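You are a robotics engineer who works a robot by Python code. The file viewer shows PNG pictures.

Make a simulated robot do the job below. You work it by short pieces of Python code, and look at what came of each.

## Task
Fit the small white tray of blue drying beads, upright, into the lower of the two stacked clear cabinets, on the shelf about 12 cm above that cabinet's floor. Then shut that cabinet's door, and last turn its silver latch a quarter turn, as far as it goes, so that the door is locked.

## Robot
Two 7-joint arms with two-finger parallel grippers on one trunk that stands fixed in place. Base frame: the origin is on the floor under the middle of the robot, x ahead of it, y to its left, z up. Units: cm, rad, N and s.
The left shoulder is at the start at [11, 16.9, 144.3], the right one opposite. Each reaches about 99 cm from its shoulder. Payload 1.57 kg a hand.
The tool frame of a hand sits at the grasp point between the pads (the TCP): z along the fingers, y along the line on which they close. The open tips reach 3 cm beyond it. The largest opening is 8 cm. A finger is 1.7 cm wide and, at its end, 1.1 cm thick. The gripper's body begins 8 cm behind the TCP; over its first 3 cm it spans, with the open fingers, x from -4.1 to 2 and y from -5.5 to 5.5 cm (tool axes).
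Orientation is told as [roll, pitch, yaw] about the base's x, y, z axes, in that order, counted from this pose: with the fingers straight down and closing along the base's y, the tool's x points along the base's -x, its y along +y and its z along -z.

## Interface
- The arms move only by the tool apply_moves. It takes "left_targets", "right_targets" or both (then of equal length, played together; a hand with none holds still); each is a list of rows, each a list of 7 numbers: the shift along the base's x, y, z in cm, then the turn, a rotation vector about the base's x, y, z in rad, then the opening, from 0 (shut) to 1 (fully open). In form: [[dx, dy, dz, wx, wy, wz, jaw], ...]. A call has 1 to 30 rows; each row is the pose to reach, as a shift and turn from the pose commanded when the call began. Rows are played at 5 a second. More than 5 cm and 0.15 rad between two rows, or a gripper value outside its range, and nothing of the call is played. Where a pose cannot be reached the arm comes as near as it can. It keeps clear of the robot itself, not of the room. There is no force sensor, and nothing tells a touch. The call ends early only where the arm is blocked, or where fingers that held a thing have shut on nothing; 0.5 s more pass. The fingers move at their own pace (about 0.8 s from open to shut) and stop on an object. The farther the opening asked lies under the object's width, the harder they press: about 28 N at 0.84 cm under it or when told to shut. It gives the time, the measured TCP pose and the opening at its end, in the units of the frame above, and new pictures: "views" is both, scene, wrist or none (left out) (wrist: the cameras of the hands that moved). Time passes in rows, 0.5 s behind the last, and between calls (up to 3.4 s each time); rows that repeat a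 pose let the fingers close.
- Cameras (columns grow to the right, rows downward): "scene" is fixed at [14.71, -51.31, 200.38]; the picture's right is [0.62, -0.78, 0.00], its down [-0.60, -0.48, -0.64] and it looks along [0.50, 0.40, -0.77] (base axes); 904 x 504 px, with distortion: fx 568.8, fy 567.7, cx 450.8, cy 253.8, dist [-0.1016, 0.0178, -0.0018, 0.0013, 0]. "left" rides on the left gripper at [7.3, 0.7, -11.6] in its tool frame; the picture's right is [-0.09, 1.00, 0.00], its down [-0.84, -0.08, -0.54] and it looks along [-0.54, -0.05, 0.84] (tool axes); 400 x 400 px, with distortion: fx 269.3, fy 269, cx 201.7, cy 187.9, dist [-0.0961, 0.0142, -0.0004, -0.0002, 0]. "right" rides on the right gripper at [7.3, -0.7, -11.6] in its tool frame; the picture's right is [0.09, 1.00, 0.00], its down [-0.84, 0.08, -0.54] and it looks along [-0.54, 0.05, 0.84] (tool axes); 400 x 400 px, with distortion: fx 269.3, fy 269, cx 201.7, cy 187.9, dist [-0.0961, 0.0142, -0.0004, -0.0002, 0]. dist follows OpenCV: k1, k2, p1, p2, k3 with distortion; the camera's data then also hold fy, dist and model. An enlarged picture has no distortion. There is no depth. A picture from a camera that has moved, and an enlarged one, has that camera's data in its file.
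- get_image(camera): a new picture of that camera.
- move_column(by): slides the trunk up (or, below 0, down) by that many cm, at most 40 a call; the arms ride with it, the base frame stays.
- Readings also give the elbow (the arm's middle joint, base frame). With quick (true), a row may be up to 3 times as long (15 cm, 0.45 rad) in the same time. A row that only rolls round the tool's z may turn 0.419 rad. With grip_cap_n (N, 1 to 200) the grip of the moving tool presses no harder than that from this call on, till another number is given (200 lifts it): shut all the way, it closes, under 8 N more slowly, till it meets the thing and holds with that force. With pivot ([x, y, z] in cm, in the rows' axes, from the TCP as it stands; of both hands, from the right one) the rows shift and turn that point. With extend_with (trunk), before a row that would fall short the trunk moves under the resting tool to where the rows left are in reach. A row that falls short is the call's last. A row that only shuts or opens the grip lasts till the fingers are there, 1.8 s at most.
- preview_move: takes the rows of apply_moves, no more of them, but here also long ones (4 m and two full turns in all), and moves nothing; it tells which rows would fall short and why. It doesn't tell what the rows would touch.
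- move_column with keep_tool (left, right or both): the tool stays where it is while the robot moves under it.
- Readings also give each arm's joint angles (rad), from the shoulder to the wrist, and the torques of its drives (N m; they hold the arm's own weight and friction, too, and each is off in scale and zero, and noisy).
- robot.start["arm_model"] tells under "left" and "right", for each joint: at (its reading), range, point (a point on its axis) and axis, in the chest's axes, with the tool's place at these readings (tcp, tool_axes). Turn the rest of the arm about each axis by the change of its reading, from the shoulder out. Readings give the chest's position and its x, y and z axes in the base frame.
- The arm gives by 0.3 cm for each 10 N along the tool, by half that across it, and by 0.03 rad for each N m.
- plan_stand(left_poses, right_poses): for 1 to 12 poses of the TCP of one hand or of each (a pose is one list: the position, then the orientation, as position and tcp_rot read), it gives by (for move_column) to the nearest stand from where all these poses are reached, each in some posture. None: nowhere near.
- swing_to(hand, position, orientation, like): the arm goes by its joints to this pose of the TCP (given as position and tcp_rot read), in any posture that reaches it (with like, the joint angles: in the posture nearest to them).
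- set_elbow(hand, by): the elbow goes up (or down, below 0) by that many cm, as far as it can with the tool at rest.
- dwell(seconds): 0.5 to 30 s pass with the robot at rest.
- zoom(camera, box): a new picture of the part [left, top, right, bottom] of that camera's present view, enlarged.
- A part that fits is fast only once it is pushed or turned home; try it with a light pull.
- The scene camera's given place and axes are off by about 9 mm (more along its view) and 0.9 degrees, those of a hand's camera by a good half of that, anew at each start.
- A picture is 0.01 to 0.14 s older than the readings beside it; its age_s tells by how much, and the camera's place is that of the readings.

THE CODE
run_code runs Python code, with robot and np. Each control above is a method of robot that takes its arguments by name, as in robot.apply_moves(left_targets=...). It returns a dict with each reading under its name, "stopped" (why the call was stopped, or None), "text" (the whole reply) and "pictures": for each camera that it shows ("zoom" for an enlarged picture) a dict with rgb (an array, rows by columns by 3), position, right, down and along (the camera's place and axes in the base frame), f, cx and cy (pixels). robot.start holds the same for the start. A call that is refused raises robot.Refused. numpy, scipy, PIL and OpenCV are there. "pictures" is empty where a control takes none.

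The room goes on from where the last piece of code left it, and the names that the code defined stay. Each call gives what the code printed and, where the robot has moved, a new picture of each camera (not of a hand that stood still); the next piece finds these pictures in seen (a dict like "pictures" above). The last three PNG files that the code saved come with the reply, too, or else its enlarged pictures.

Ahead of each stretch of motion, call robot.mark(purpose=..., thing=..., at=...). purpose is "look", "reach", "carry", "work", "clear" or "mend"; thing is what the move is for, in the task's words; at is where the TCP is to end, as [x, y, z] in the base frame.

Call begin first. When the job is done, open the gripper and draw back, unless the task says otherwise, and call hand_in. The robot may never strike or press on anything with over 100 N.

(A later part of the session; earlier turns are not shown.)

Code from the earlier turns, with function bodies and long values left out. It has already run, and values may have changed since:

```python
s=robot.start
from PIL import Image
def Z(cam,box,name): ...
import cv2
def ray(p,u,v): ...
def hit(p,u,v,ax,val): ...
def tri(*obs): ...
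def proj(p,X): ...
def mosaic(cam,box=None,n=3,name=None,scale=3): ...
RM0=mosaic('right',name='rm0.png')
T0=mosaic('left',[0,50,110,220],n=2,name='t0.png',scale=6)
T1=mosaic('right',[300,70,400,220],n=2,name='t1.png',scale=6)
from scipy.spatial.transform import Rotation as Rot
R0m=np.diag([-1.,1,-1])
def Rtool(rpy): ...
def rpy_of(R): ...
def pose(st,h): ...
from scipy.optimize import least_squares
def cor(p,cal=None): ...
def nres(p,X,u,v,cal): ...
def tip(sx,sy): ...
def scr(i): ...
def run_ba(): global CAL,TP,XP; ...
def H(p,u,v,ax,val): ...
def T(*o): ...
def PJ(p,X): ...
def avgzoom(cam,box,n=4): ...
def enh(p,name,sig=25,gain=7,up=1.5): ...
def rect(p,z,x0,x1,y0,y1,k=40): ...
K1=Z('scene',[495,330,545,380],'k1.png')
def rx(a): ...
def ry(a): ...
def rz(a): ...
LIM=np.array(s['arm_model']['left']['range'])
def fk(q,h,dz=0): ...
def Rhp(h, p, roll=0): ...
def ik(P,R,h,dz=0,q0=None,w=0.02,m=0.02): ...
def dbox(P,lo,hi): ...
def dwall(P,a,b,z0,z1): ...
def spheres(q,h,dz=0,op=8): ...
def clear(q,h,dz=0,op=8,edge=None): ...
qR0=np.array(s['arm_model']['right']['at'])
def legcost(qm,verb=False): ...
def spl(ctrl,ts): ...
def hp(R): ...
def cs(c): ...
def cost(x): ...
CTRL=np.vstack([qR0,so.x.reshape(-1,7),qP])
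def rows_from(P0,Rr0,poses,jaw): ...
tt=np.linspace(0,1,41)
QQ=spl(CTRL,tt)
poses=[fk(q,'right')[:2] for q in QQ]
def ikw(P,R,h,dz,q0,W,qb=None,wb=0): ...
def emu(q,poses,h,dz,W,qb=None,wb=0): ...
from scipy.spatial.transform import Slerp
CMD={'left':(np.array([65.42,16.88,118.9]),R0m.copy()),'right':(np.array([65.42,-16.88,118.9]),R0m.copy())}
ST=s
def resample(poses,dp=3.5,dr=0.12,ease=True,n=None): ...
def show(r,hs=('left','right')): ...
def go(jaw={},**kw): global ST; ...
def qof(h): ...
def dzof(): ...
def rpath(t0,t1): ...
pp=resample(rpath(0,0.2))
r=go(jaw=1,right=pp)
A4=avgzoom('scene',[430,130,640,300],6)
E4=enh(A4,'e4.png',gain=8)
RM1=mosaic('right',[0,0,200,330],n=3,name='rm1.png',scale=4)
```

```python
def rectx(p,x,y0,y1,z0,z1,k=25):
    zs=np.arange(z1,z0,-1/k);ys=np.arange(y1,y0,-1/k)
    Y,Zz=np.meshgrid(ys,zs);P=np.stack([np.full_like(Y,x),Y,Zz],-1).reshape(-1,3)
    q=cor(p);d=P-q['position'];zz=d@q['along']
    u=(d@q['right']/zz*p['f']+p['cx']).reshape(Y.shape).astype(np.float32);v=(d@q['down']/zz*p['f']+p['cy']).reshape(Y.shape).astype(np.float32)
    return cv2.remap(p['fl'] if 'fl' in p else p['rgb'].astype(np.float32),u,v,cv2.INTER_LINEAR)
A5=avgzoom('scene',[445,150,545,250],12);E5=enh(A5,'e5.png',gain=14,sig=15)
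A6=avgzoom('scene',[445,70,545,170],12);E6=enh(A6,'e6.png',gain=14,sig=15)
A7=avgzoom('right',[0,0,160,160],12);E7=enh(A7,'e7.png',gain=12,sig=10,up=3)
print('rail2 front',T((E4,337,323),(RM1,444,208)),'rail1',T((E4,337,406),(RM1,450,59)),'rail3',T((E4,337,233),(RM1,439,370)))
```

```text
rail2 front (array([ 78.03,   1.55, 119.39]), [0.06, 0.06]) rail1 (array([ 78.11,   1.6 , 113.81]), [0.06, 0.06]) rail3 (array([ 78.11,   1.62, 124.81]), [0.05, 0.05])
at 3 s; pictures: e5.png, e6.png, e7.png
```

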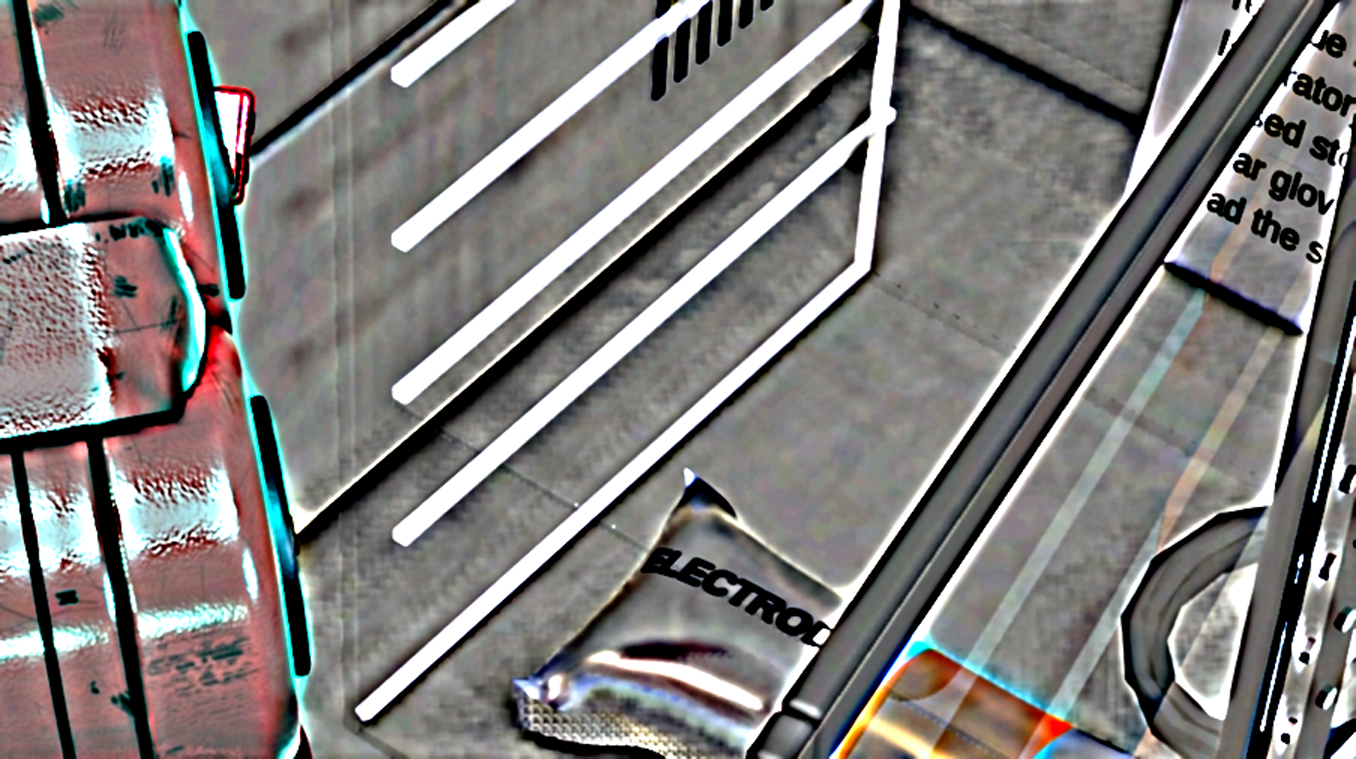

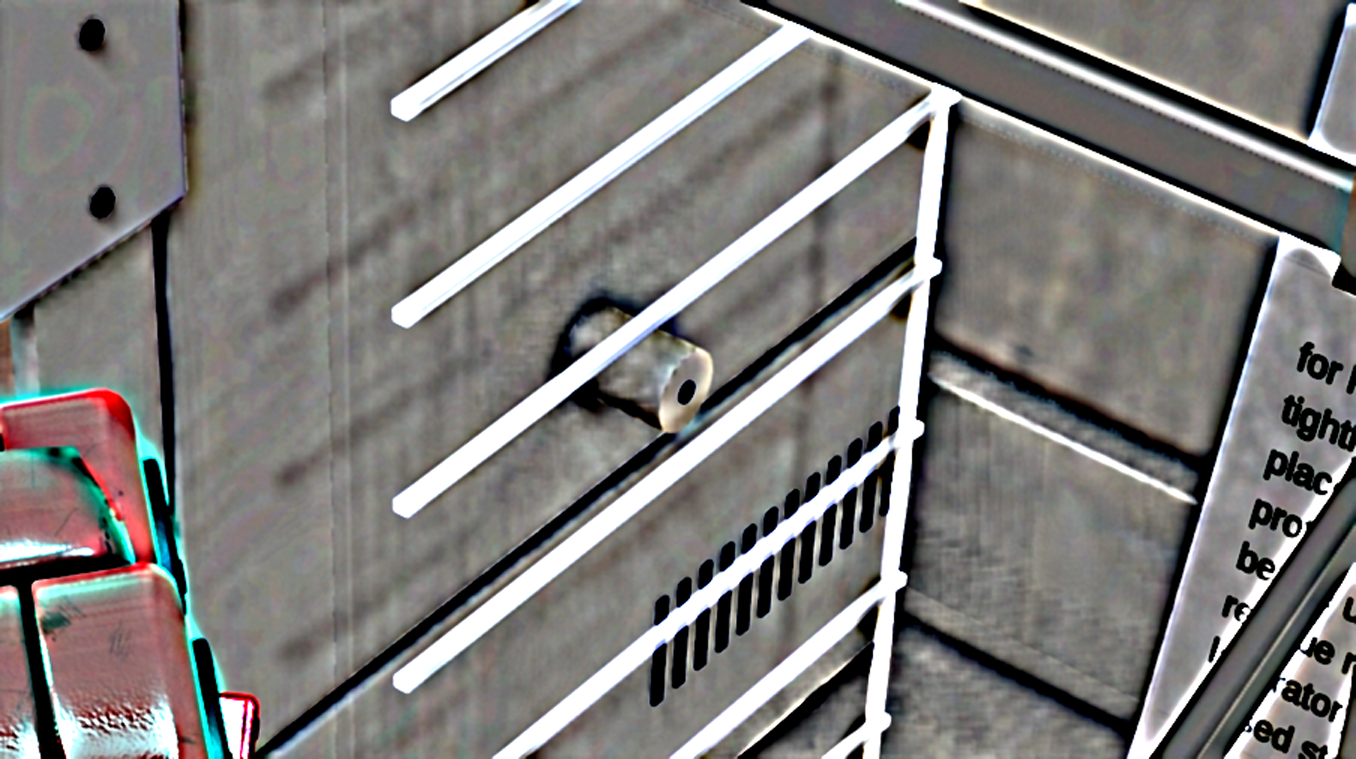

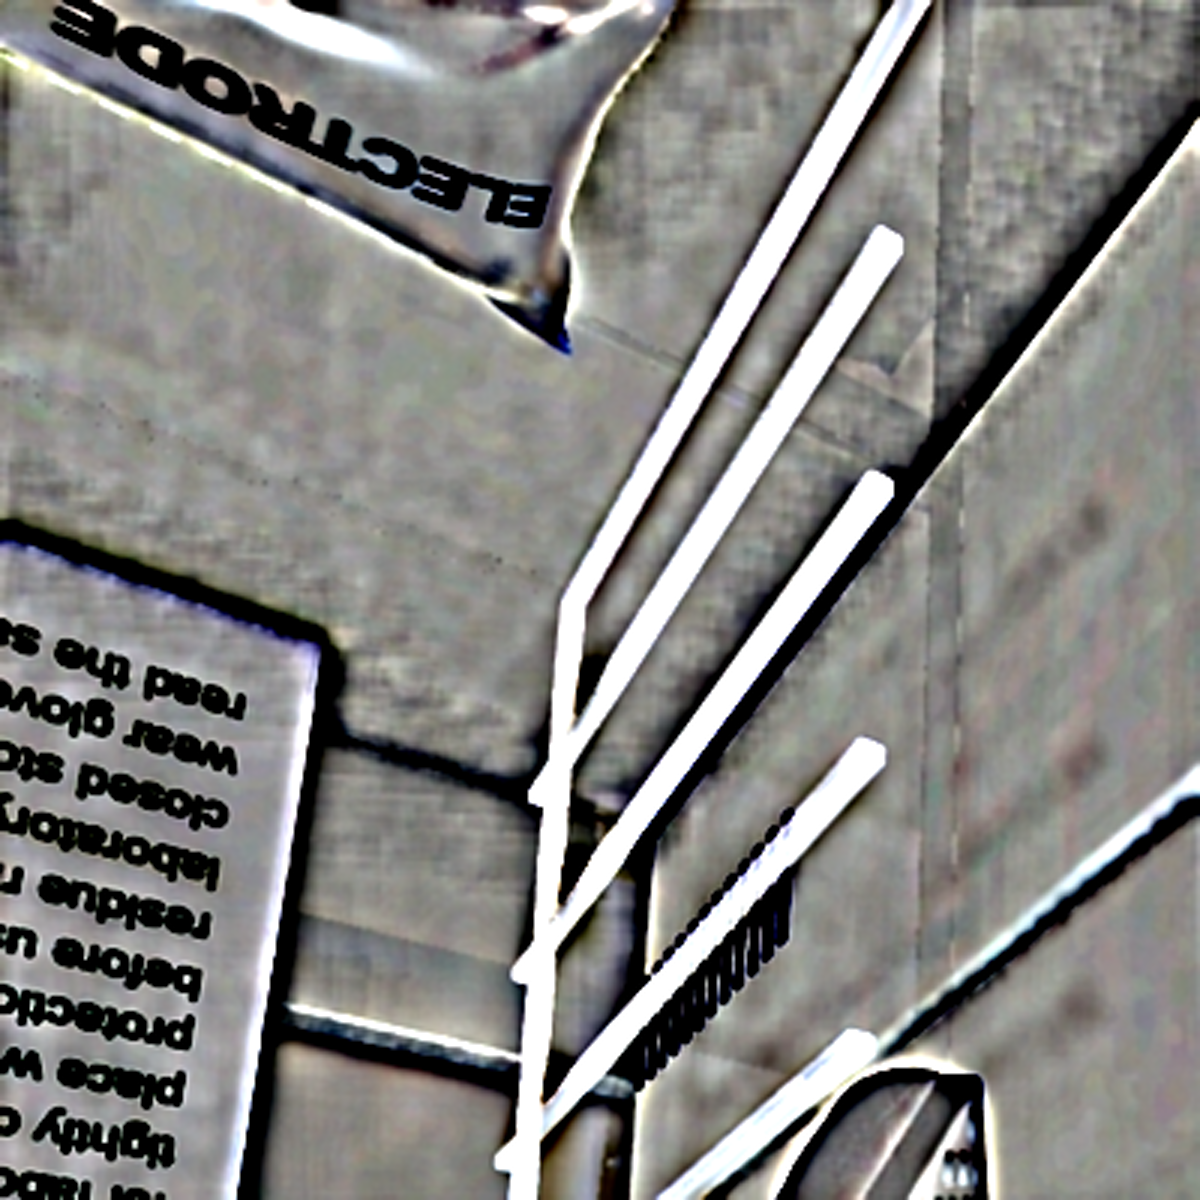

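```python
def line2(ax,*obs):
    k=[i for i in range(3) if i!=ax];A=[];b=[]
    for p,u,v in obs:
        o,d=ray(cor(p),u,v);n=np.array([-d[k[1]],d[k[0]]]);n/=np.linalg.norm(n);A.append(n);b.append(n@o[k])
    x=np.linalg.lstsq(np.array(A),np.array(b),rcond=None)[0];return x,np.array(A)@x-b
print('front',line2(1,(E5,510,468),(E5,612,527),(E7,605,328),(E7,830,444)))
print('back',line2(1,(E6,915,597),(E6,1140,705),(E7,305,916),(E7,510,965)))
print('wall inner',line2(2,(E5,352,100),(E5,356,650),(E7,941,50),(E7,920,950)),'outer',line2(2,(E5,334,100),(E5,343,650),(E7,972,50),(E7,956,850)))
print('floor front',line2(1,(E4,400,573),(E4,500,636),(RM0,370,627),(RM0,660,648)))
print('floor strip L',T((E5,364,714),(RM0,1063,683)))
for x in(77,77.5,78):print(H(E5,612,527,0,x),H(E7,830,444,0,x))
A8=avgzoom('scene',[440,40,580,180],12)
im=rectx(A8,77.9,-14,3,116,152,20);g=im.mean(2);g=g-cv2.GaussianBlur(cv2.medianBlur(g.astype(np.uint8),21).astype(np.float32),(0,0),2)
g2=cv2.blur(np.clip(g,-4,4),(41,1))
Image.fromarray(np.hstack([np.clip(128+15*g,0,255),np.clip(128+50*g2,0,255)]).astype(np.uint8)).save('rx.png')
A9=avgzoom('right',[0,120,160,300],12);E9=enh(A9,'e9.png',gain=12,sig=10,up=3)
```

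```text
front (array([ 77.59, 119.43]), array([ 0.  , -0.  ,  0.05, -0.05]))
back (array([100.53, 119.49]), array([ 0.04, -0.04, -0.05,  0.05]))
wall inner (array([76.29,  1.77]), array([ 0.05, -0.05,  0.06, -0.06])) outer (array([76.41,  2.41]), array([ 0.01, -0.01,  0.04, -0.04]))
floor front (array([ 75.67, 108.08]), array([-0.01,  0.01, -0.02,  0.02]))
floor strip L (array([ 77.03,   2.27, 106.65]), [0.06, 0.06])
[ 77.   -6.3 120.2] [ 77.     0.29 120.05]
[ 77.5   -5.94 119.56] [ 77.5    0.47 119.59]
[ 78.    -5.58 118.92] [ 78.     0.66 119.12]
at 3 s; pictures: rx.png, e9.png
```

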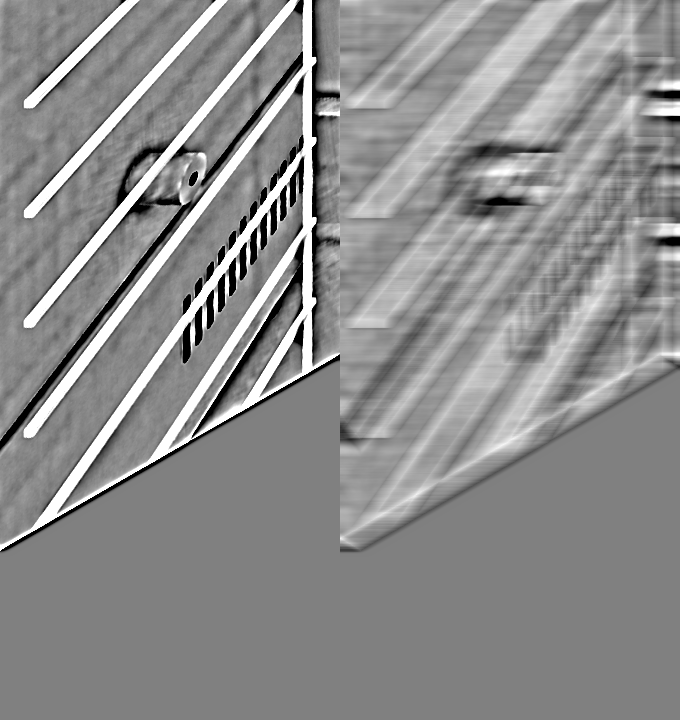

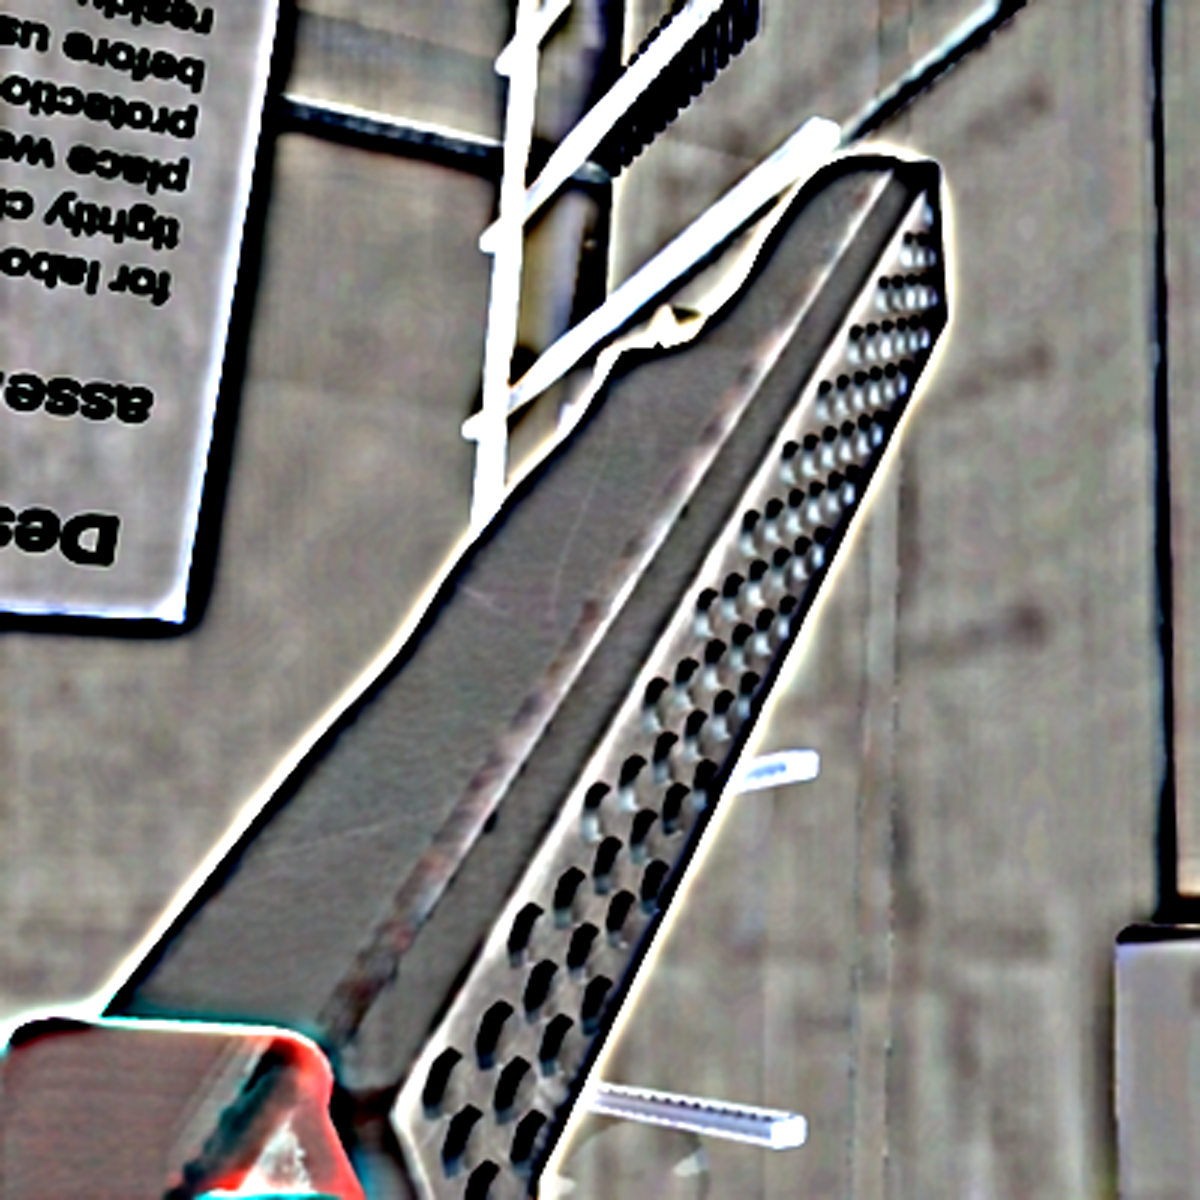

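```python
pp=resample(rpath(0.2,1.0));print(len(pp))
print(robot.preview_move(right_targets=rows_from(*CMD['right'],pp,1))['text'])
r=go(jaw=np.linspace(1,0.5,len(pp)),right=pp)
print(cs(clear(qof('right'),'right',dzof(),4)),fk(qof('right'),'right',dzof())[0])
```

```text
19
every row is in reach
t 8.3 stopped None chest [0.26, -0.03, 136.19]
right [ 44.16 -40.   131.17] [ 51.77 -11.87  90.06] grip 3.99 cmd err [-0.07 -0.   -0.06] [-0.07  0.12 -0.22]
  q [1.306, 0.255, -0.031, 0.368, 2.096, -0.634, 0.836] tau [-0.21, 15.41, -0.96, 0.5, 1.06, 0.52, 0.09]
door 6.0 counter 27.1 oven 48.6 cab 30.6 trunk 23.1 [ 43.97 -40.01 130.66]
at 8 s; pictures: scene, right
```

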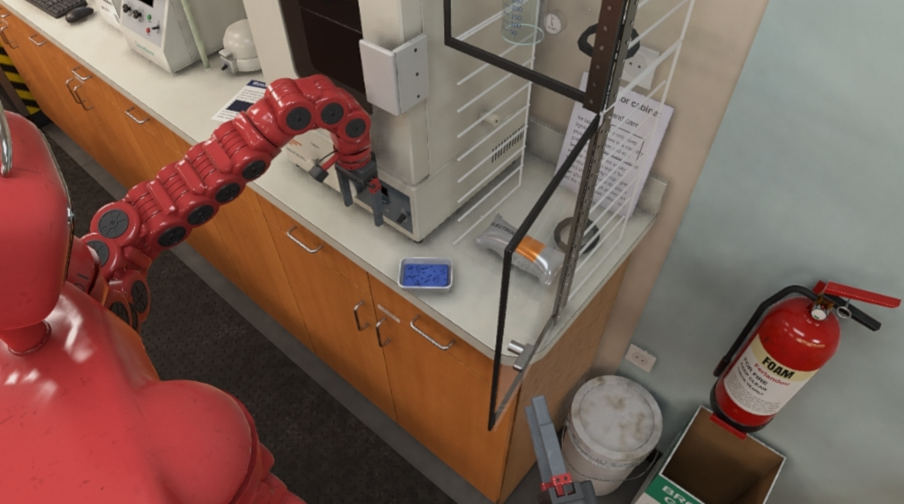

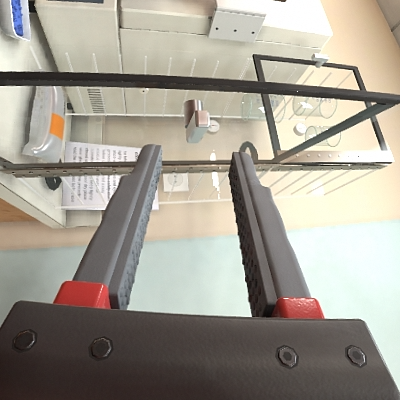

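```python
def ZZ(cam,box,up=2,n=2):
    p=avgzoom(cam,box,n);o=cv2.resize(p['rgb'],None,fx=up,fy=up,interpolation=cv2.INTER_CUBIC)
    q=dict(p);q.update(rgb=o,f=p['f']*up,cx=(p['cx']+.5)*up-.5,cy=(p['cy']+.5)*up-.5);q.pop('fl');return q
def sv(p,n): Image.fromarray(p['rgb'] if isinstance(p,dict) else p).save(n)
U1=ZZ('right',[295,35,345,85]);sv(U1,'u1.png')
U2=ZZ('right',[160,80,240,160]);sv(U2,'u2.png')
U3=ZZ('scene',[385,245,465,305],1.5);sv(U3,'u3.png')
```

```text
at 8 s; pictures: u1.png, u2.png, u3.png
```

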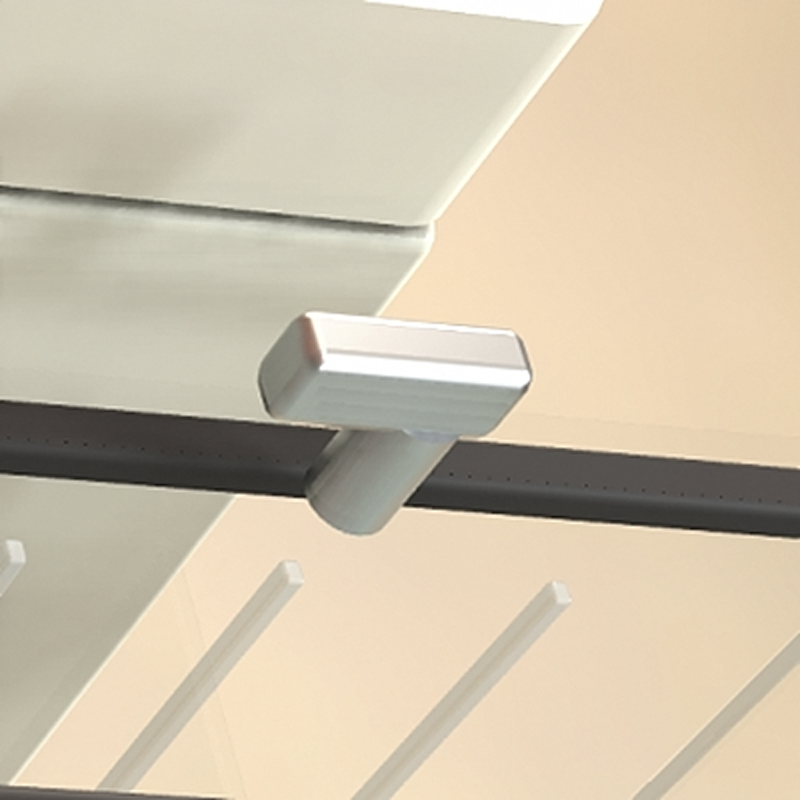

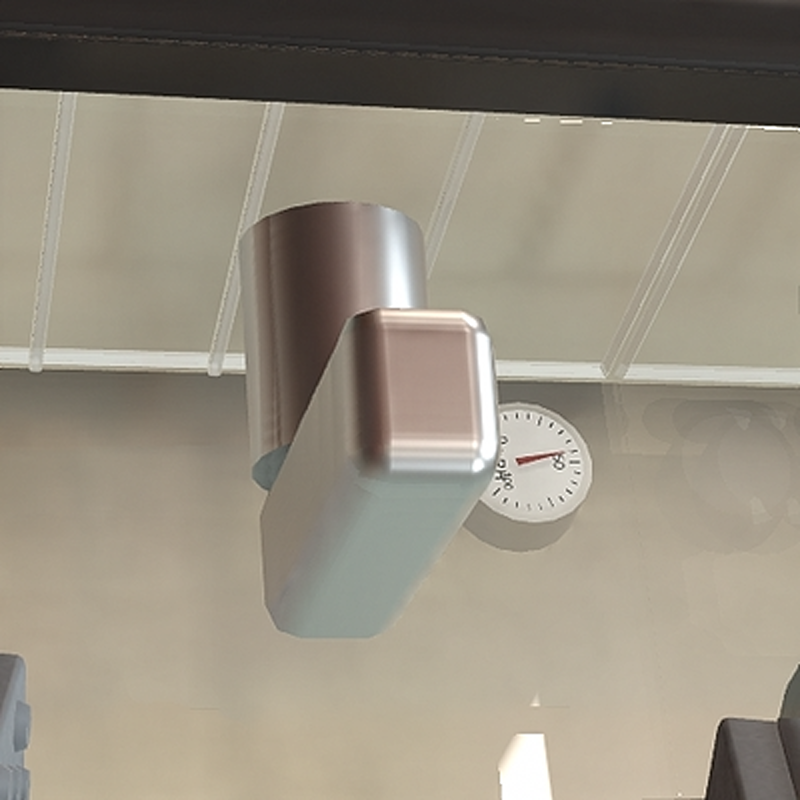

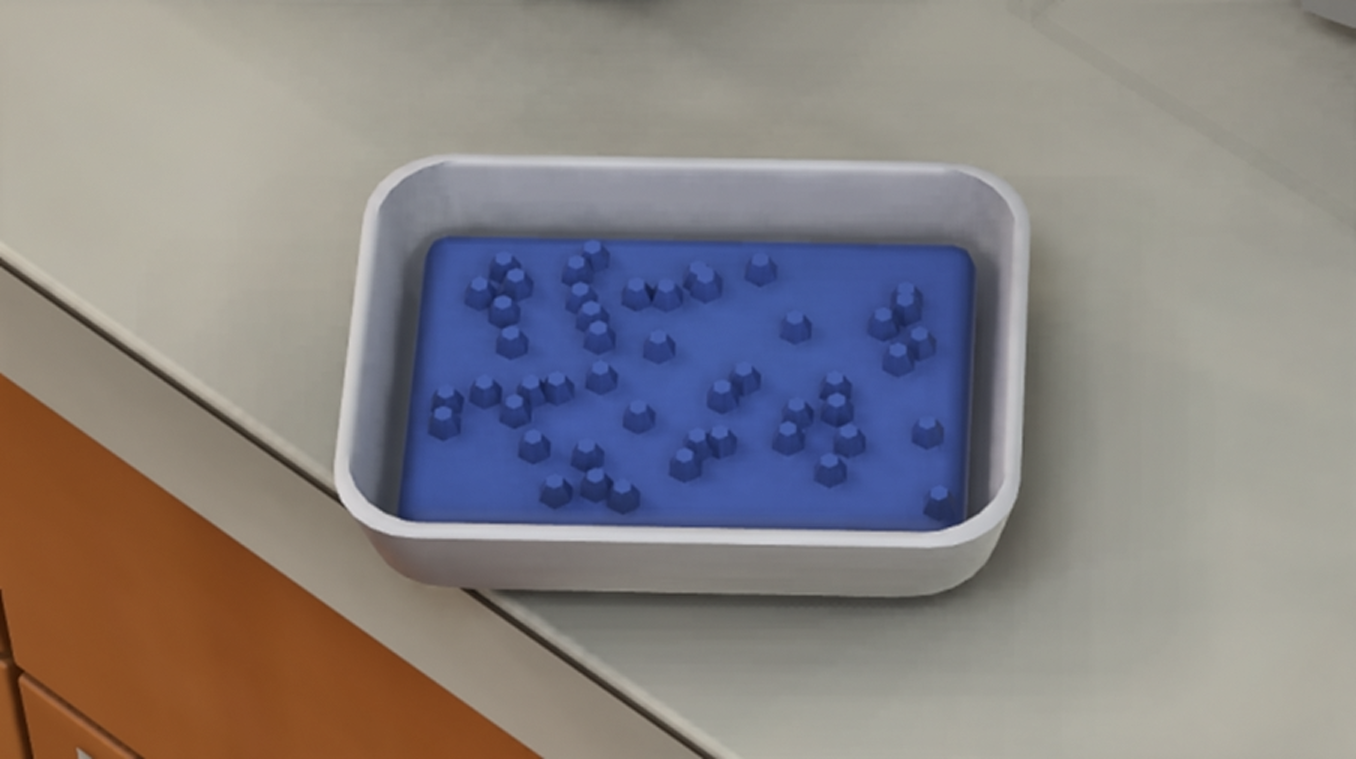

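```python
print('beads',T((U3,795,318),(T0,170,647),(T1,459,552)),T((U3,760,261),(T0,262,673),(T1,521,590)),T((U3,898,350),(T0,76,690),(T1,333,576)))
for z in(109.0,109.1,109.3):
    E={n:np.array([H(U3,*a,2,z)[:2],H(U3,*b,2,z)[:2]]) for n,a,b in[('BC',(450,155),(950,163)),('AD',(420,539),(935,548)),('AB',(366,210),(335,470)),('CD',(1031,225),(1021,480))]}
    d=(E['BC'][1]-E['BC'][0])+(E['AD'][1]-E['AD'][0]);d/=np.linalg.norm(d);n=np.array([-d[1],d[0]])
    w=[E['BC'].mean(0)@n,E['AD'].mean(0)@n];l=[E['AB'].mean(0)@d,E['CD'].mean(0)@d]
    print(z,np.degrees(np.arctan2(d[1],d[0])),np.array(w),np.diff(w),np.array(l),np.diff(l),'centre',np.mean(w)*n+np.mean(l)*d)
    print('   right cam AD',H(T1,230,381,2,z)[:2]@n,H(T1,590,188,2,z)[:2]@n,'BC',H(T1,400,771,2,z)[:2]@n,H(T1,590,694,2,z)[:2]@n,'left cam BC',H(T0,280,842,2,z)[:2]@n,H(T0,520,572,2,z)[:2]@n)
for z in(106,106.3,106.6,107):
    print(z,'bottom AD',H(U3,680,592,2,z)[:2]@n,H(T1,400,243,2,z)[:2]@n)
print('latch end face',T((K1,424,397),(U2,430,390)),'stem base',T((K1,352,150),(U2,333,240)))
print('gasket',line2(2,(K1,217,0),(K1,174,500),(U2,400,0)),line2(2,(K1,289,0),(K1,234,500),(U2,0,89),(U2,800,127)))
```

```text
beads (array([ 67.8 ,  -0.33, 108.39]), [0.03, 0.03, 0.01]) (array([ 68.33,   0.9 , 108.4 ]), [0.02, 0.02, 0.01]) (array([ 68.36,  -2.08, 108.42]), [0.02, 0.03, 0.02])
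109.0 -51.53503108858441 [55.77 47.81] [-7.96] [35.29 46.26] [10.97] centre [65.91  0.29]
   right cam AD 47.91822928974078 47.84399977141485 BC 55.9207048211961 56.035555460999674 left cam BC 55.8240510016769 55.85048472217984
109.1 -51.53503108858441 [55.68 47.73] [-7.95] [35.3  46.26] [10.96] centre [65.86  0.23]
   right cam AD 47.856186879909274 47.78230754487534 BC 55.82091013587085 55.93521895921057 left cam BC 55.82453600364223 55.85084696306662
109.3 -51.53503108858435 [55.52 47.58] [-7.93] [35.33 46.27] [10.94] centre [65.74  0.12]
   right cam AD 47.73210206024622 47.65892309179626 BC 55.62132076522028 55.73454595563231 left cam BC 55.82550600757285 55.85157144484016
106 bottom AD 49.076339912649004 49.00333112493533
106.3 bottom AD 48.85438725167781 48.82682690382922
106.6 bottom AD 48.6324345907066 48.65032268272312
107 bottom AD 48.33649770941167 48.414983721248305
latch end face (array([ 47.87, -33.58, 132.95]), [0.01, 0.01]) stem base (array([ 50.3 , -30.59, 132.94]), [0.04, 0.04])
gasket (array([ 49.18, -28.97]), array([-0.02,  0.02,  0.  ])) (array([ 49.19, -30.05]), array([ 0.  , -0.  ,  0.02, -0.02]))
at 8 s; pictures: none, as the robot has not moved
```

```python
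TD=np.array([np.cos(np.radians(-51.5)),np.sin(np.radians(-51.5)),0]);TN=np.array([-TD[1],TD[0],0]);TC=np.array([65.92,0.28,109.1])
def Rgrasp(ap,sl=19):
    return Rot.from_rotvec(TD*np.radians(sl)).as_matrix()@Rhp(-51.5,ap)
def tcp_grasp(R,depth=1.0):
    up=np.cross(R[:,1],TD);up*=np.sign(up[2])
    rim=TC-TN*3.85
    low=rim-up*depth/up[2]   # lowest pad corner, on the wall's mid plane
    P=low-R@[0.77,0,3]
    return P
qL0=qof('left')
def lin(a,b,n=12):
    sl=Slerp([0,1],Rot.from_matrix([a[1],b[1]]));return [(a[0]+(np.array(b[0])-a[0])*t,sl(t).as_matrix()) for t in np.linspace(0,1,n+1)]
for ap in(45,60,75):
    Rg=Rgrasp(ap);Pg=tcp_grasp(Rg);print('ap',ap,Pg,hp(Rg))
    for dz in(0,5,10):
        for yaw in(0,):
            Rp=rz(np.radians(yaw))@Rg
            keys=[CMD['left'],(Pg+[-1,-1,5],Rg),(Pg,Rg),(Pg+[1,-2,15],Rg),(np.array([83,-14,Pg[2]+15]),Rp),(np.array([83,-14,Pg[2]+13]),Rp)]
            q=qL0;print(' dz',dz)
            for a,b in zip(keys,keys[1:]):
                Q,es=emu(q,lin(a,b,8)[1:],'left',dz,np.ones(7),LIM.mean(1),.3);q=Q[-1];print('    ',q,es.max().round(2),fk(q,'left',dz)[2][11])
U4=ZZ('right',[0,0,50,50]);sv(U4,'u4.png')
```

```text
ap 45 [ 61.52  -1.21 110.62] [-33.47  41.96  25.96]
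 dz 0
     [-0.28  0.23 -0.53  0.62 -0.96 -0.68 -1.39] 6.79 [ 41.6    6.81 131.4 ]
     [-0.22  0.17 -0.39  0.61 -0.54 -0.68 -1.21] 0.0 [ 42.56   8.33 126.03]
     [-0.14  0.32 -0.63  0.55 -1.13 -0.68 -1.27] 1.3 [ 43.04   5.29 140.06]
     [-0.05  0.6  -0.19  0.04  0.19 -0.37 -0.58] 0.35 [ 65.04  -2.44 142.06]
     [-0.05  0.57 -0.2   0.07  0.16 -0.38 -0.57] 0.0 [ 65.02  -2.42 140.  ]
 dz 5
     [-0.27  0.17 -0.49  0.62 -0.76 -0.65 -1.33] 5.55 [ 41.61   7.06 131.4 ]
     [-0.18  0.11 -0.25  0.6  -0.16 -0.65 -1.  ] 0.0 [ 42.68   9.08 125.87]
     [-0.16  0.28 -0.59  0.57 -1.03 -0.68 -1.31] 0.0 [ 43.57   6.04 141.22]
     [ 0.01  0.56 -0.24  0.06  0.13 -0.36 -0.56] 0.0 [ 65.08  -2.41 142.12]
     [ 0.    0.53 -0.24  0.08  0.1  -0.36 -0.57] 0.0 [ 65.07  -2.43 140.12]
 dz 10
     [-0.23  0.12 -0.44  0.6  -0.56 -0.61 -1.27] 3.65 [ 41.66   7.36 131.46]
     [-0.15  0.08 -0.21  0.57 -0.04 -0.58 -0.97] 0.0 [ 42.79   9.28 126.16]
     [-0.22  0.22  0.19  0.58  0.73 -0.68 -0.26] 0.0 [ 44.81   9.35 140.34]
     [-0.43  0.47  0.06  0.15  0.24 -0.4  -0.72] 0.0 [ 64.85  -2.7  141.95]
     [-0.21  0.46 -0.1   0.14  0.13 -0.37 -0.66] 0.0 [ 64.95  -2.59 140.05]
ap 60 [ 61.9   -1.85 110.92] [-22.08  54.97  34.55]
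 dz 0
     [-0.19  0.28 -0.6   0.52 -1.26 -0.67 -1.23] 7.47 [ 44.07   1.7  135.56]
     [-0.24  0.24 -0.46  0.54 -0.98 -0.68 -1.19] 0.0 [ 45.04   2.82 130.46]
     [-0.11  0.35 -0.63  0.47 -1.24 -0.68 -1.08] 3.55 [ 44.22   0.03 141.91]
     [-0.41  0.64 -0.   -0.01 -0.02 -0.41 -0.58] 2.93 [ 63.99  -6.12 145.02]
     [-0.41  0.63 -0.   -0.01 -0.02 -0.4  -0.58] 2.77 [ 64.35  -6.28 143.31]
 dz 5
     [-0.24  0.23 -0.54  0.54 -1.12 -0.65 -1.22] 5.55 [ 44.11   1.77 135.65]
     [-0.28  0.19 -0.32  0.55 -0.66 -0.68 -1.05] 0.0 [ 45.01   3.29 130.32]
     [-0.08  0.32 -0.63  0.47 -1.2  -0.68 -1.1 ] 1.12 [ 45.48   0.73 144.31]
     [-0.41  0.62 -0.   -0.01 -0.02 -0.39 -0.58] 2.08 [ 64.81  -6.48 145.67]
     [-0.41  0.61 -0.   -0.01 -0.02 -0.38 -0.57] 2.05 [ 65.05  -6.58 143.87]
 dz 10
     [-0.25  0.19 -0.5   0.54 -0.98 -0.62 -1.19] 2.75 [ 44.15   1.94 135.76]
     [-0.28  0.15 -0.23  0.54 -0.42 -0.65 -0.92] 0.0 [ 45.1    3.77 130.39]
     [-0.15  0.29 -0.55  0.49 -1.1  -0.68 -1.13] 0.0 [ 46.02   1.04 145.39]
     [-0.41  0.59 -0.   -0.01 -0.02 -0.36 -0.57] 1.66 [ 65.33  -6.7  146.12]
     [-0.41  0.58 -0.   -0.01 -0.02 -0.35 -0.57] 1.64 [ 65.45  -6.75 144.25]
ap 75 [ 62.37  -2.5  111.03] [-0.96 65.97 53.07]
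 dz 0
     [ 0.43  0.51 -0.63  0.18 -0.34 -0.68 -0.3 ] 5.67 [ 54.68  -3.89 140.4 ]
     [-0.05  0.29 -0.58  0.41 -1.21 -0.68 -0.97] 1.62 [ 48.48  -2.45 133.28]
     [-0.06  0.36 -0.63  0.4  -1.31 -0.68 -0.93] 7.03 [ 45.44  -4.44 141.47]
     [-0.46  0.65 -0.01  0.   -0.17 -0.48 -0.5 ] 6.99 [ 62.36  -8.68 145.98]
     [-0.46  0.64 -0.01 -0.   -0.17 -0.46 -0.49] 6.95 [ 62.74  -8.85 144.44]
 dz 5
     [-0.04  0.28 -0.63  0.4  -1.29 -0.67 -0.96] 5.01 [ 47.51  -3.38 138.34]
     [-0.21  0.25 -0.42  0.45 -1.   -0.68 -0.97] 0.0 [ 48.48  -2.42 133.28]
     [-0.02  0.34 -0.63  0.39 -1.25 -0.68 -0.89] 4.46 [ 47.08  -4.29 144.03]
     [-0.46  0.62 -0.01 -0.   -0.18 -0.45 -0.49] 6.2 [ 63.23  -9.07 146.94]
     [-0.46  0.61 -0.01 -0.   -0.18 -0.44 -0.48] 6.17 [ 63.5   -9.19 145.24]
 dz 10
     [-0.06  0.24 -0.61  0.41 -1.26 -0.63 -0.96] 2.73 [ 47.63  -3.37 138.55]
     [-0.26  0.22 -0.33  0.45 -0.83 -0.66 -0.9 ] 0.0 [ 48.54  -2.19 133.38]
     [ 0.03  0.33 -0.63  0.37 -1.18 -0.68 -0.85] 1.8 [ 48.63  -4.09 146.58]
     [-0.46  0.6  -0.01 -0.   -0.18 -0.43 -0.47] 5.7 [ 63.83  -9.33 147.64]
     [-0.46  0.59 -0.01 -0.   -0.18 -0.42 -0.47] 5.68 [ 63.99  -9.39 145.88]
at 8 s; pictures: u4.png
```

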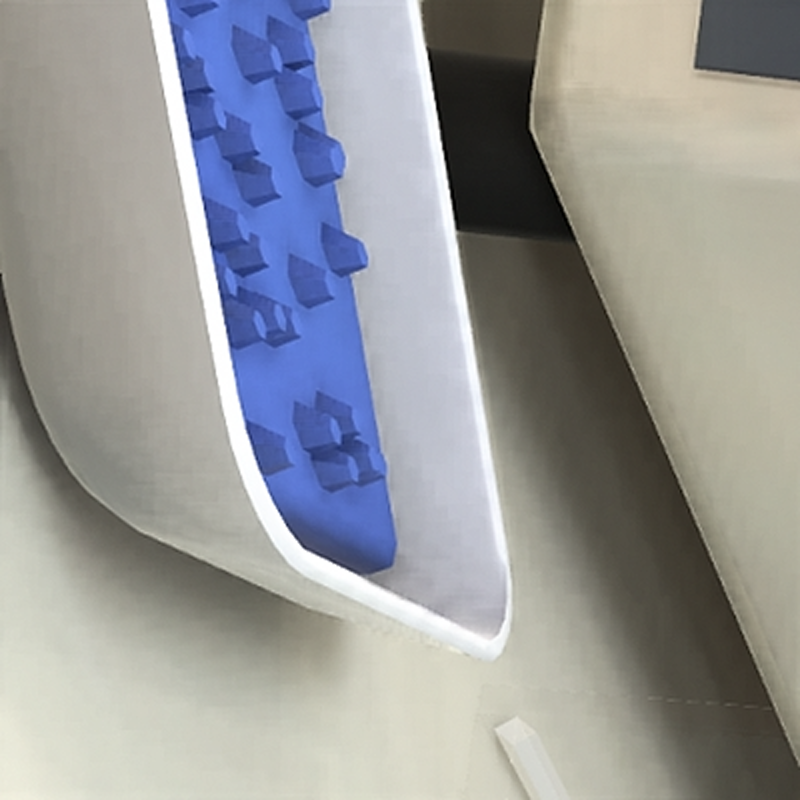

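```python
W1=enh(avgzoom('scene',[393,255,458,297],8),'w1.png',gain=5,sig=30)
W2=enh(avgzoom('right',[0,0,45,45],8),'w2.png',gain=5,sig=40,up=2)
W3=enh(avgzoom('left',[30,70,110,150],8),'w3.png',gain=5,sig=30,up=2)
seeds=[np.array([-.2,.2,-.4,.55,-.8,-.6,-1.2]),np.array([-.2,.2,.2,.55,.7,-.6,-.3]),np.array([.5,.5,-.5,.2,0,-.6,-.3])]
def best(P,R,h,dz,seeds=seeds):
    return min([ik(P,R,h,dz,q0,m=0.005) for q0 in seeds],key=lambda a:a[1])
for ap in(45,52):
    Rg=Rgrasp(ap,15);Pg=tcp_grasp(Rg)
    for dz in(0,10):
        print(ap,dz,Pg)
        for h_ in(0,3,6,10,15):
            print('  ',h_,[[round(ik(Pg+[dx,0,h_],Rg,'left',dz,q0,m=0.005)[1],1).item() for q0 in seeds[:2]] for dx in(-1,1,3,6)])
```

```text
45 0 [ 61.6   -1.15 110.67]
   0 [[0.0, 0.0], [0.0, 0.0], [0.0, 0.0], [0.0, 0.0]]
   3 [[0.0, 0.0], [0.0, 0.0], [0.0, 0.0], [0.0, 0.0]]
   6 [[0.3, 0.0], [0.0, 0.0], [0.0, 0.0], [0.0, 0.0]]
   10 [[1.8, 0.0], [1.6, 0.0], [1.1, 0.0], [0.0, 0.0]]
   15 [[3.6, 0.0], [3.6, 0.0], [3.2, 0.0], [1.7, 0.0]]
45 10 [ 61.6   -1.15 110.67]
   0 [[0.0, 0.0], [0.0, 0.0], [0.0, 0.0], [0.0, 0.0]]
   3 [[0.0, 0.0], [0.0, 0.0], [0.0, 0.0], [0.0, 0.0]]
   6 [[0.0, 0.0], [0.0, 0.0], [0.0, 0.0], [0.0, 0.0]]
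   10 [[0.0, 0.0], [0.0, 0.0], [0.0, 0.0], [0.0, 0.0]]
   15 [[0.0, 0.0], [0.0, 0.0], [0.0, 0.0], [0.0, 0.0]]
52 0 [ 61.77  -1.44 110.84]
   0 [[0.0, 0.0], [0.0, 0.0], [0.0, 0.0], [0.0, 0.0]]
   3 [[0.0, 0.0], [0.0, 0.0], [0.0, 0.0], [0.0, 0.0]]
   6 [[0.6, 0.0], [0.4, 0.0], [0.0, 0.0], [0.0, 0.0]]
   10 [[2.3, 0.0], [2.2, 0.0], [1.8, 0.0], [0.6, 0.0]]
   15 [[4.4, 0.1], [4.4, 0.1], [4.1, 0.1], [2.3, 0.0]]
52 10 [ 61.77  -1.44 110.84]
   0 [[0.0, 0.0], [0.0, 0.0], [0.0, 0.0], [0.0, 0.0]]
   3 [[0.0, 0.0], [0.0, 0.0], [0.0, 0.0], [0.0, 0.0]]
   6 [[0.0, 0.0], [0.0, 0.0], [0.0, 0.0], [0.0, 0.0]]
   10 [[0.0, 0.0], [0.0, 0.0], [0.0, 0.0], [0.0, 0.0]]
   15 [[0.2, 0.0], [0.0, 0.0], [0.0, 0.0], [0.0, 0.0]]
at 8 s; pictures: w1.png, w2.png, w3.png
```

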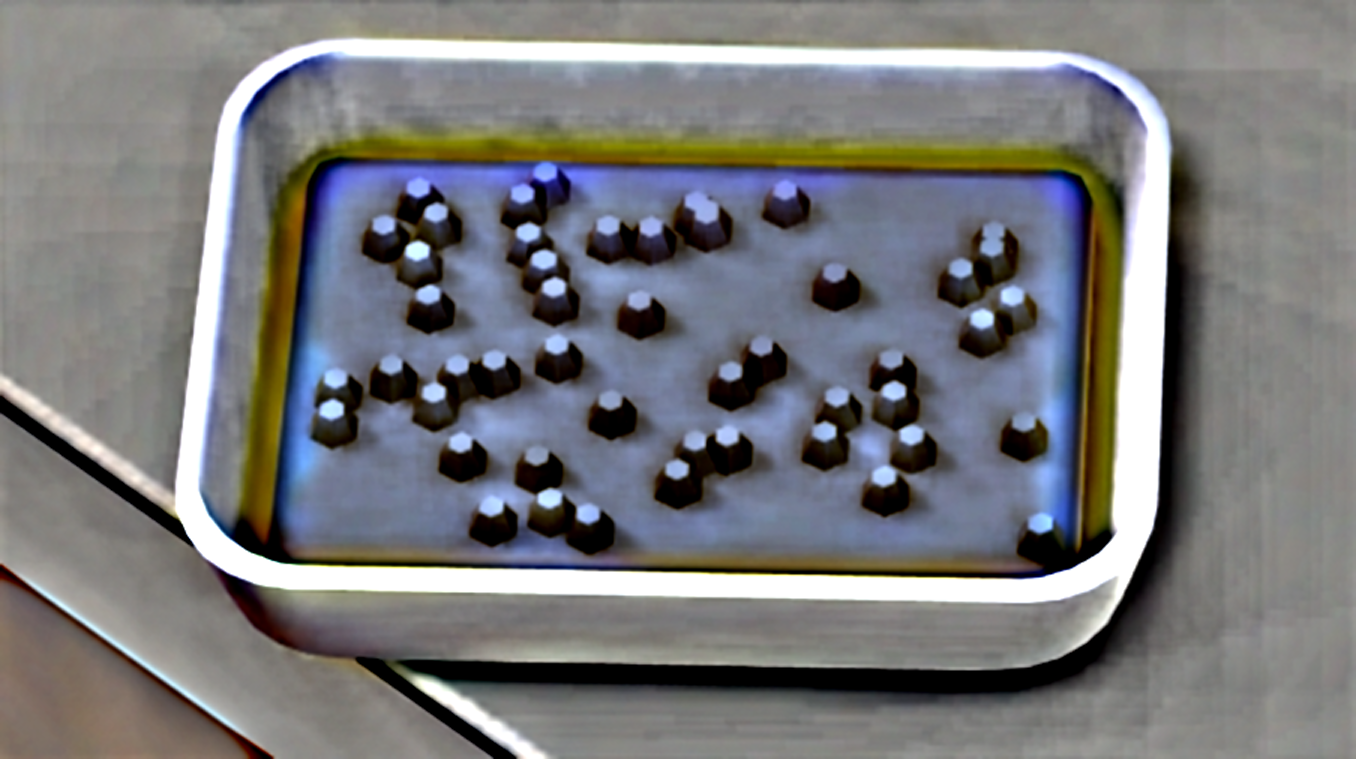

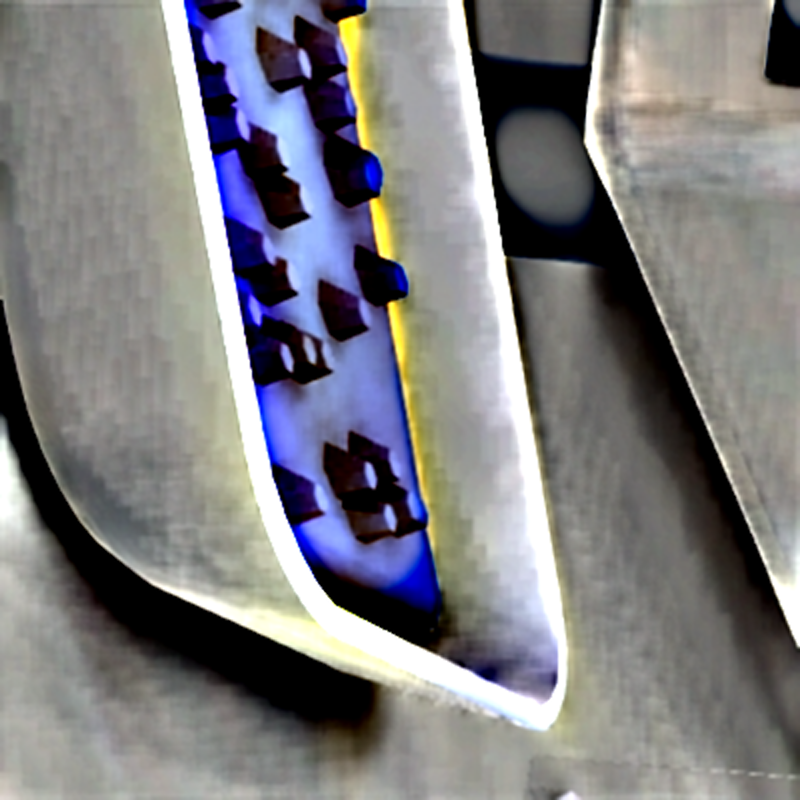

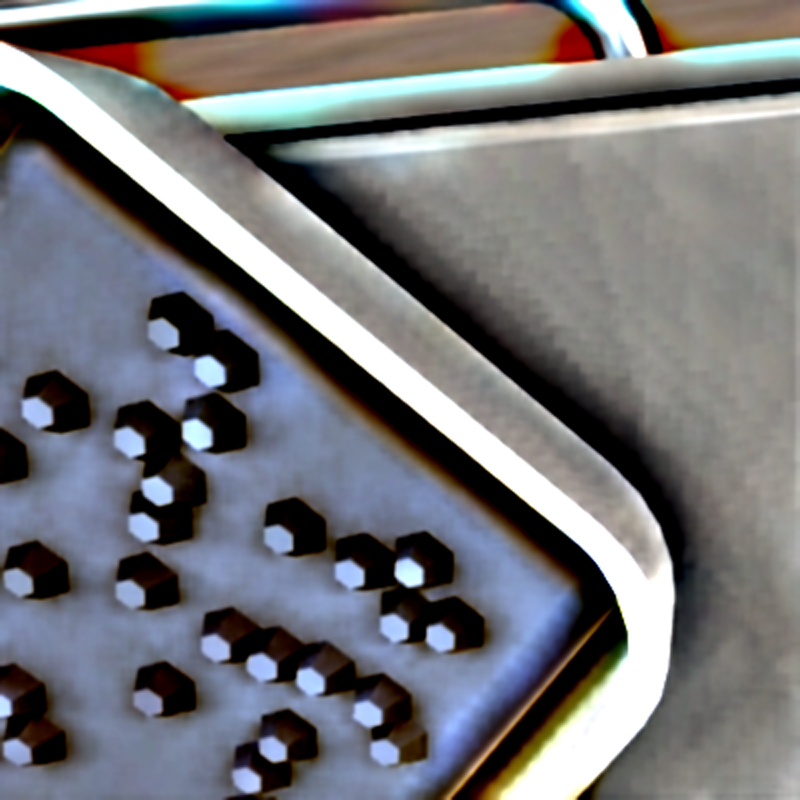

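```python
Rg=Rgrasp(48,16);Pg=tcp_grasp(Rg);Ppre=Pg+np.array([0,0,3.5])-TD*1.0-TN*0.4
for q0 in seeds[:2]:
    qpre,e=ik(Ppre,Rg,'left',0,q0,m=0.01);print(qpre,e)
def chain(keys,n=12):
    out=[keys[0]]
    for a,b in zip(keys,keys[1:]): out+=lin(a,b,n)[1:]
    return out
def bez(ctrl,Ra,Rb,n=40):
    from scipy.special import comb
    c=np.array(ctrl,float);m=len(c)-1;sl=Slerp([0,1],Rot.from_matrix([Ra,Rb]))
    return [(sum(comb(m,i)*t**i*(1-t)**(m-i)*c[i] for i in range(m+1)),sl(t).as_matrix()) for t in np.linspace(0,1,n)]
print('joint line')
for t in np.linspace(0,1,11):
    q=qL0+(qpre-qL0)*t;p,R,_,_=fk(q,'left');print(p,hp(R),cs(clear(q,'left')))
app=resample(bez([CMD['left'][0],[62,8,120],Ppre+[-.5,1,3],Ppre],CMD['left'][1],Rg))
Q,es=emu(qL0,app,'left',0,np.ones(7),LIM.mean(1),.3)
for q,e in zip(Q,es):print(q,round(e,2),cs(clear(q,'left')))
Rp=rz(np.radians(-5))@Rg
car=resample(bez([Pg,Pg+[0,0,12],[66,-10,Pg[2]+17],[81.5,-12,Pg[2]+15]],Rg,Rp))
allp=app+[(Pg,Rg)]+car+[(np.array([81.5,-12,Pg[2]+13]),Rp)]
print(len(app),len(allp),robot.preview_move(left_targets=rows_from(*CMD['left'],allp,.4))['text'])
```

```text
[-0.18  0.23 -0.6   0.6  -1.06 -0.67 -1.41] 2.520796773991528e-05
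[-0.15  0.22  0.28  0.59  1.   -0.67 -0.11] 1.7729659737404006e-05
joint line
[ 65.3   16.83 118.74] [-18.03  89.86 -17.93] door 35.9 counter 9.2 oven -0.6 cab 10.4 trunk 23.0
[ 68.52  12.73 122.17] [-58.53  76.01 -53.82] door 32.1 counter 11.8 oven -2.8 cab 7.1 trunk 24.3
[ 70.94  10.43 125.03] [-57.92  64.19 -49.79] door 29.4 counter 14.2 oven -4.4 cab 3.9 trunk 25.3
[ 72.65   9.49 126.81] [-56.12  54.67 -45.41] door 28.2 counter 15.8 oven -6.7 cab 2.1 trunk 26.1
[ 73.61   9.31 127.33] [-53.41  47.6  -40.43] door 28.0 counter 16.4 oven -7.2 cab 1.4 trunk 26.3
[ 73.75   9.28 126.72] [-50.07  42.96 -34.42] door 28.0 counter 16.0 oven -7.7 cab 1.3 trunk 26.0
[ 73.02   8.88 125.25] [-46.42  40.54 -26.93] door 27.7 counter 14.9 oven -7.2 cab 2.0 trunk 25.1
[ 71.4    7.76 123.18] [-42.81  39.99 -17.57] door 26.9 counter 13.4 oven -5.9 cab 3.6 trunk 23.7
[ 68.85   5.72 120.69] [-39.5   40.88  -6.11] door 25.6 counter 11.6 oven -3.7 cab 5.0 trunk 21.9
[ 65.33   2.79 117.75] [-36.7   42.83   7.51] door 23.8 counter 8.5 oven -0.5 cab 4.7 trunk 19.7
[ 60.71  -0.75 114.24] [-34.48  45.59  23.2 ] door 22.0 counter 4.7 oven 4.8 cab 8.4 trunk 17.4
[ 0.89  0.65 -0.56  0.09  0.37 -0.68  0.35] 0.28 door 34.9 counter 9.3 oven -0.1 cab 10.1 trunk 22.4
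[ 0.96  0.64 -0.63  0.12  0.35 -0.68  0.34] 0.29 door 33.0 counter 9.7 oven 1.0 cab 10.0 trunk 21.1
[ 0.92  0.62 -0.63  0.14  0.31 -0.68  0.29] 2.05 door 30.8 counter 10.2 oven 0.6 cab 9.1 trunk 21.0
[ 0.87  0.61 -0.63  0.15  0.26 -0.68  0.23] 3.72 door 28.8 counter 10.5 oven 0.1 cab 8.6 trunk 20.9
[ 0.82  0.58 -0.63  0.16  0.19 -0.68  0.16] 5.29 door 26.9 counter 10.6 oven -0.3 cab 7.8 trunk 20.9
[ 0.77  0.55 -0.63  0.18  0.1  -0.68  0.06] 6.75 door 25.0 counter 10.4 oven -1.4 cab 6.7 trunk 20.8
[ 0.71  0.51 -0.63  0.2  -0.04 -0.68 -0.06] 8.04 door 23.1 counter 9.8 oven -1.5 cab 4.2 trunk 20.7
[-0.12  0.29 -0.63  0.53 -1.34 -0.68 -1.03] 2.17 door 23.7 counter 6.2 oven 3.3 cab 9.5 trunk 8.7
[-0.13  0.28 -0.63  0.55 -1.29 -0.68 -1.13] 0.88 door 23.0 counter 6.2 oven 3.6 cab 9.1 trunk 8.4
[-0.15  0.27 -0.62  0.57 -1.22 -0.68 -1.25] 0.0 door 22.5 counter 5.9 oven 4.1 cab 8.8 trunk 8.0
[-0.19  0.24 -0.59  0.59 -1.09 -0.68 -1.35] 0.0 door 22.1 counter 5.1 oven 4.6 cab 8.5 trunk 7.6
[-0.19  0.23 -0.57  0.6  -1.03 -0.68 -1.39] 0.0 door 22.0 counter 4.7 oven 4.8 cab 8.4 trunk 7.5
12 25 left hand would fall short: row 3, 4, 5, 6, 7, 8, 9, 10, 11, 12, 13, 14, 15, 16, 17, 18, 19, 20, 21 (row 3: joint 2, 3, 6 at its end (1 is at the shoulder); short by 2.5 cm and 0.122 rad; another posture of the arm reaches the last pose; with extend_with the robot looks for a place from which the rows are in reach)
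at 8 s; pictures: scene
```

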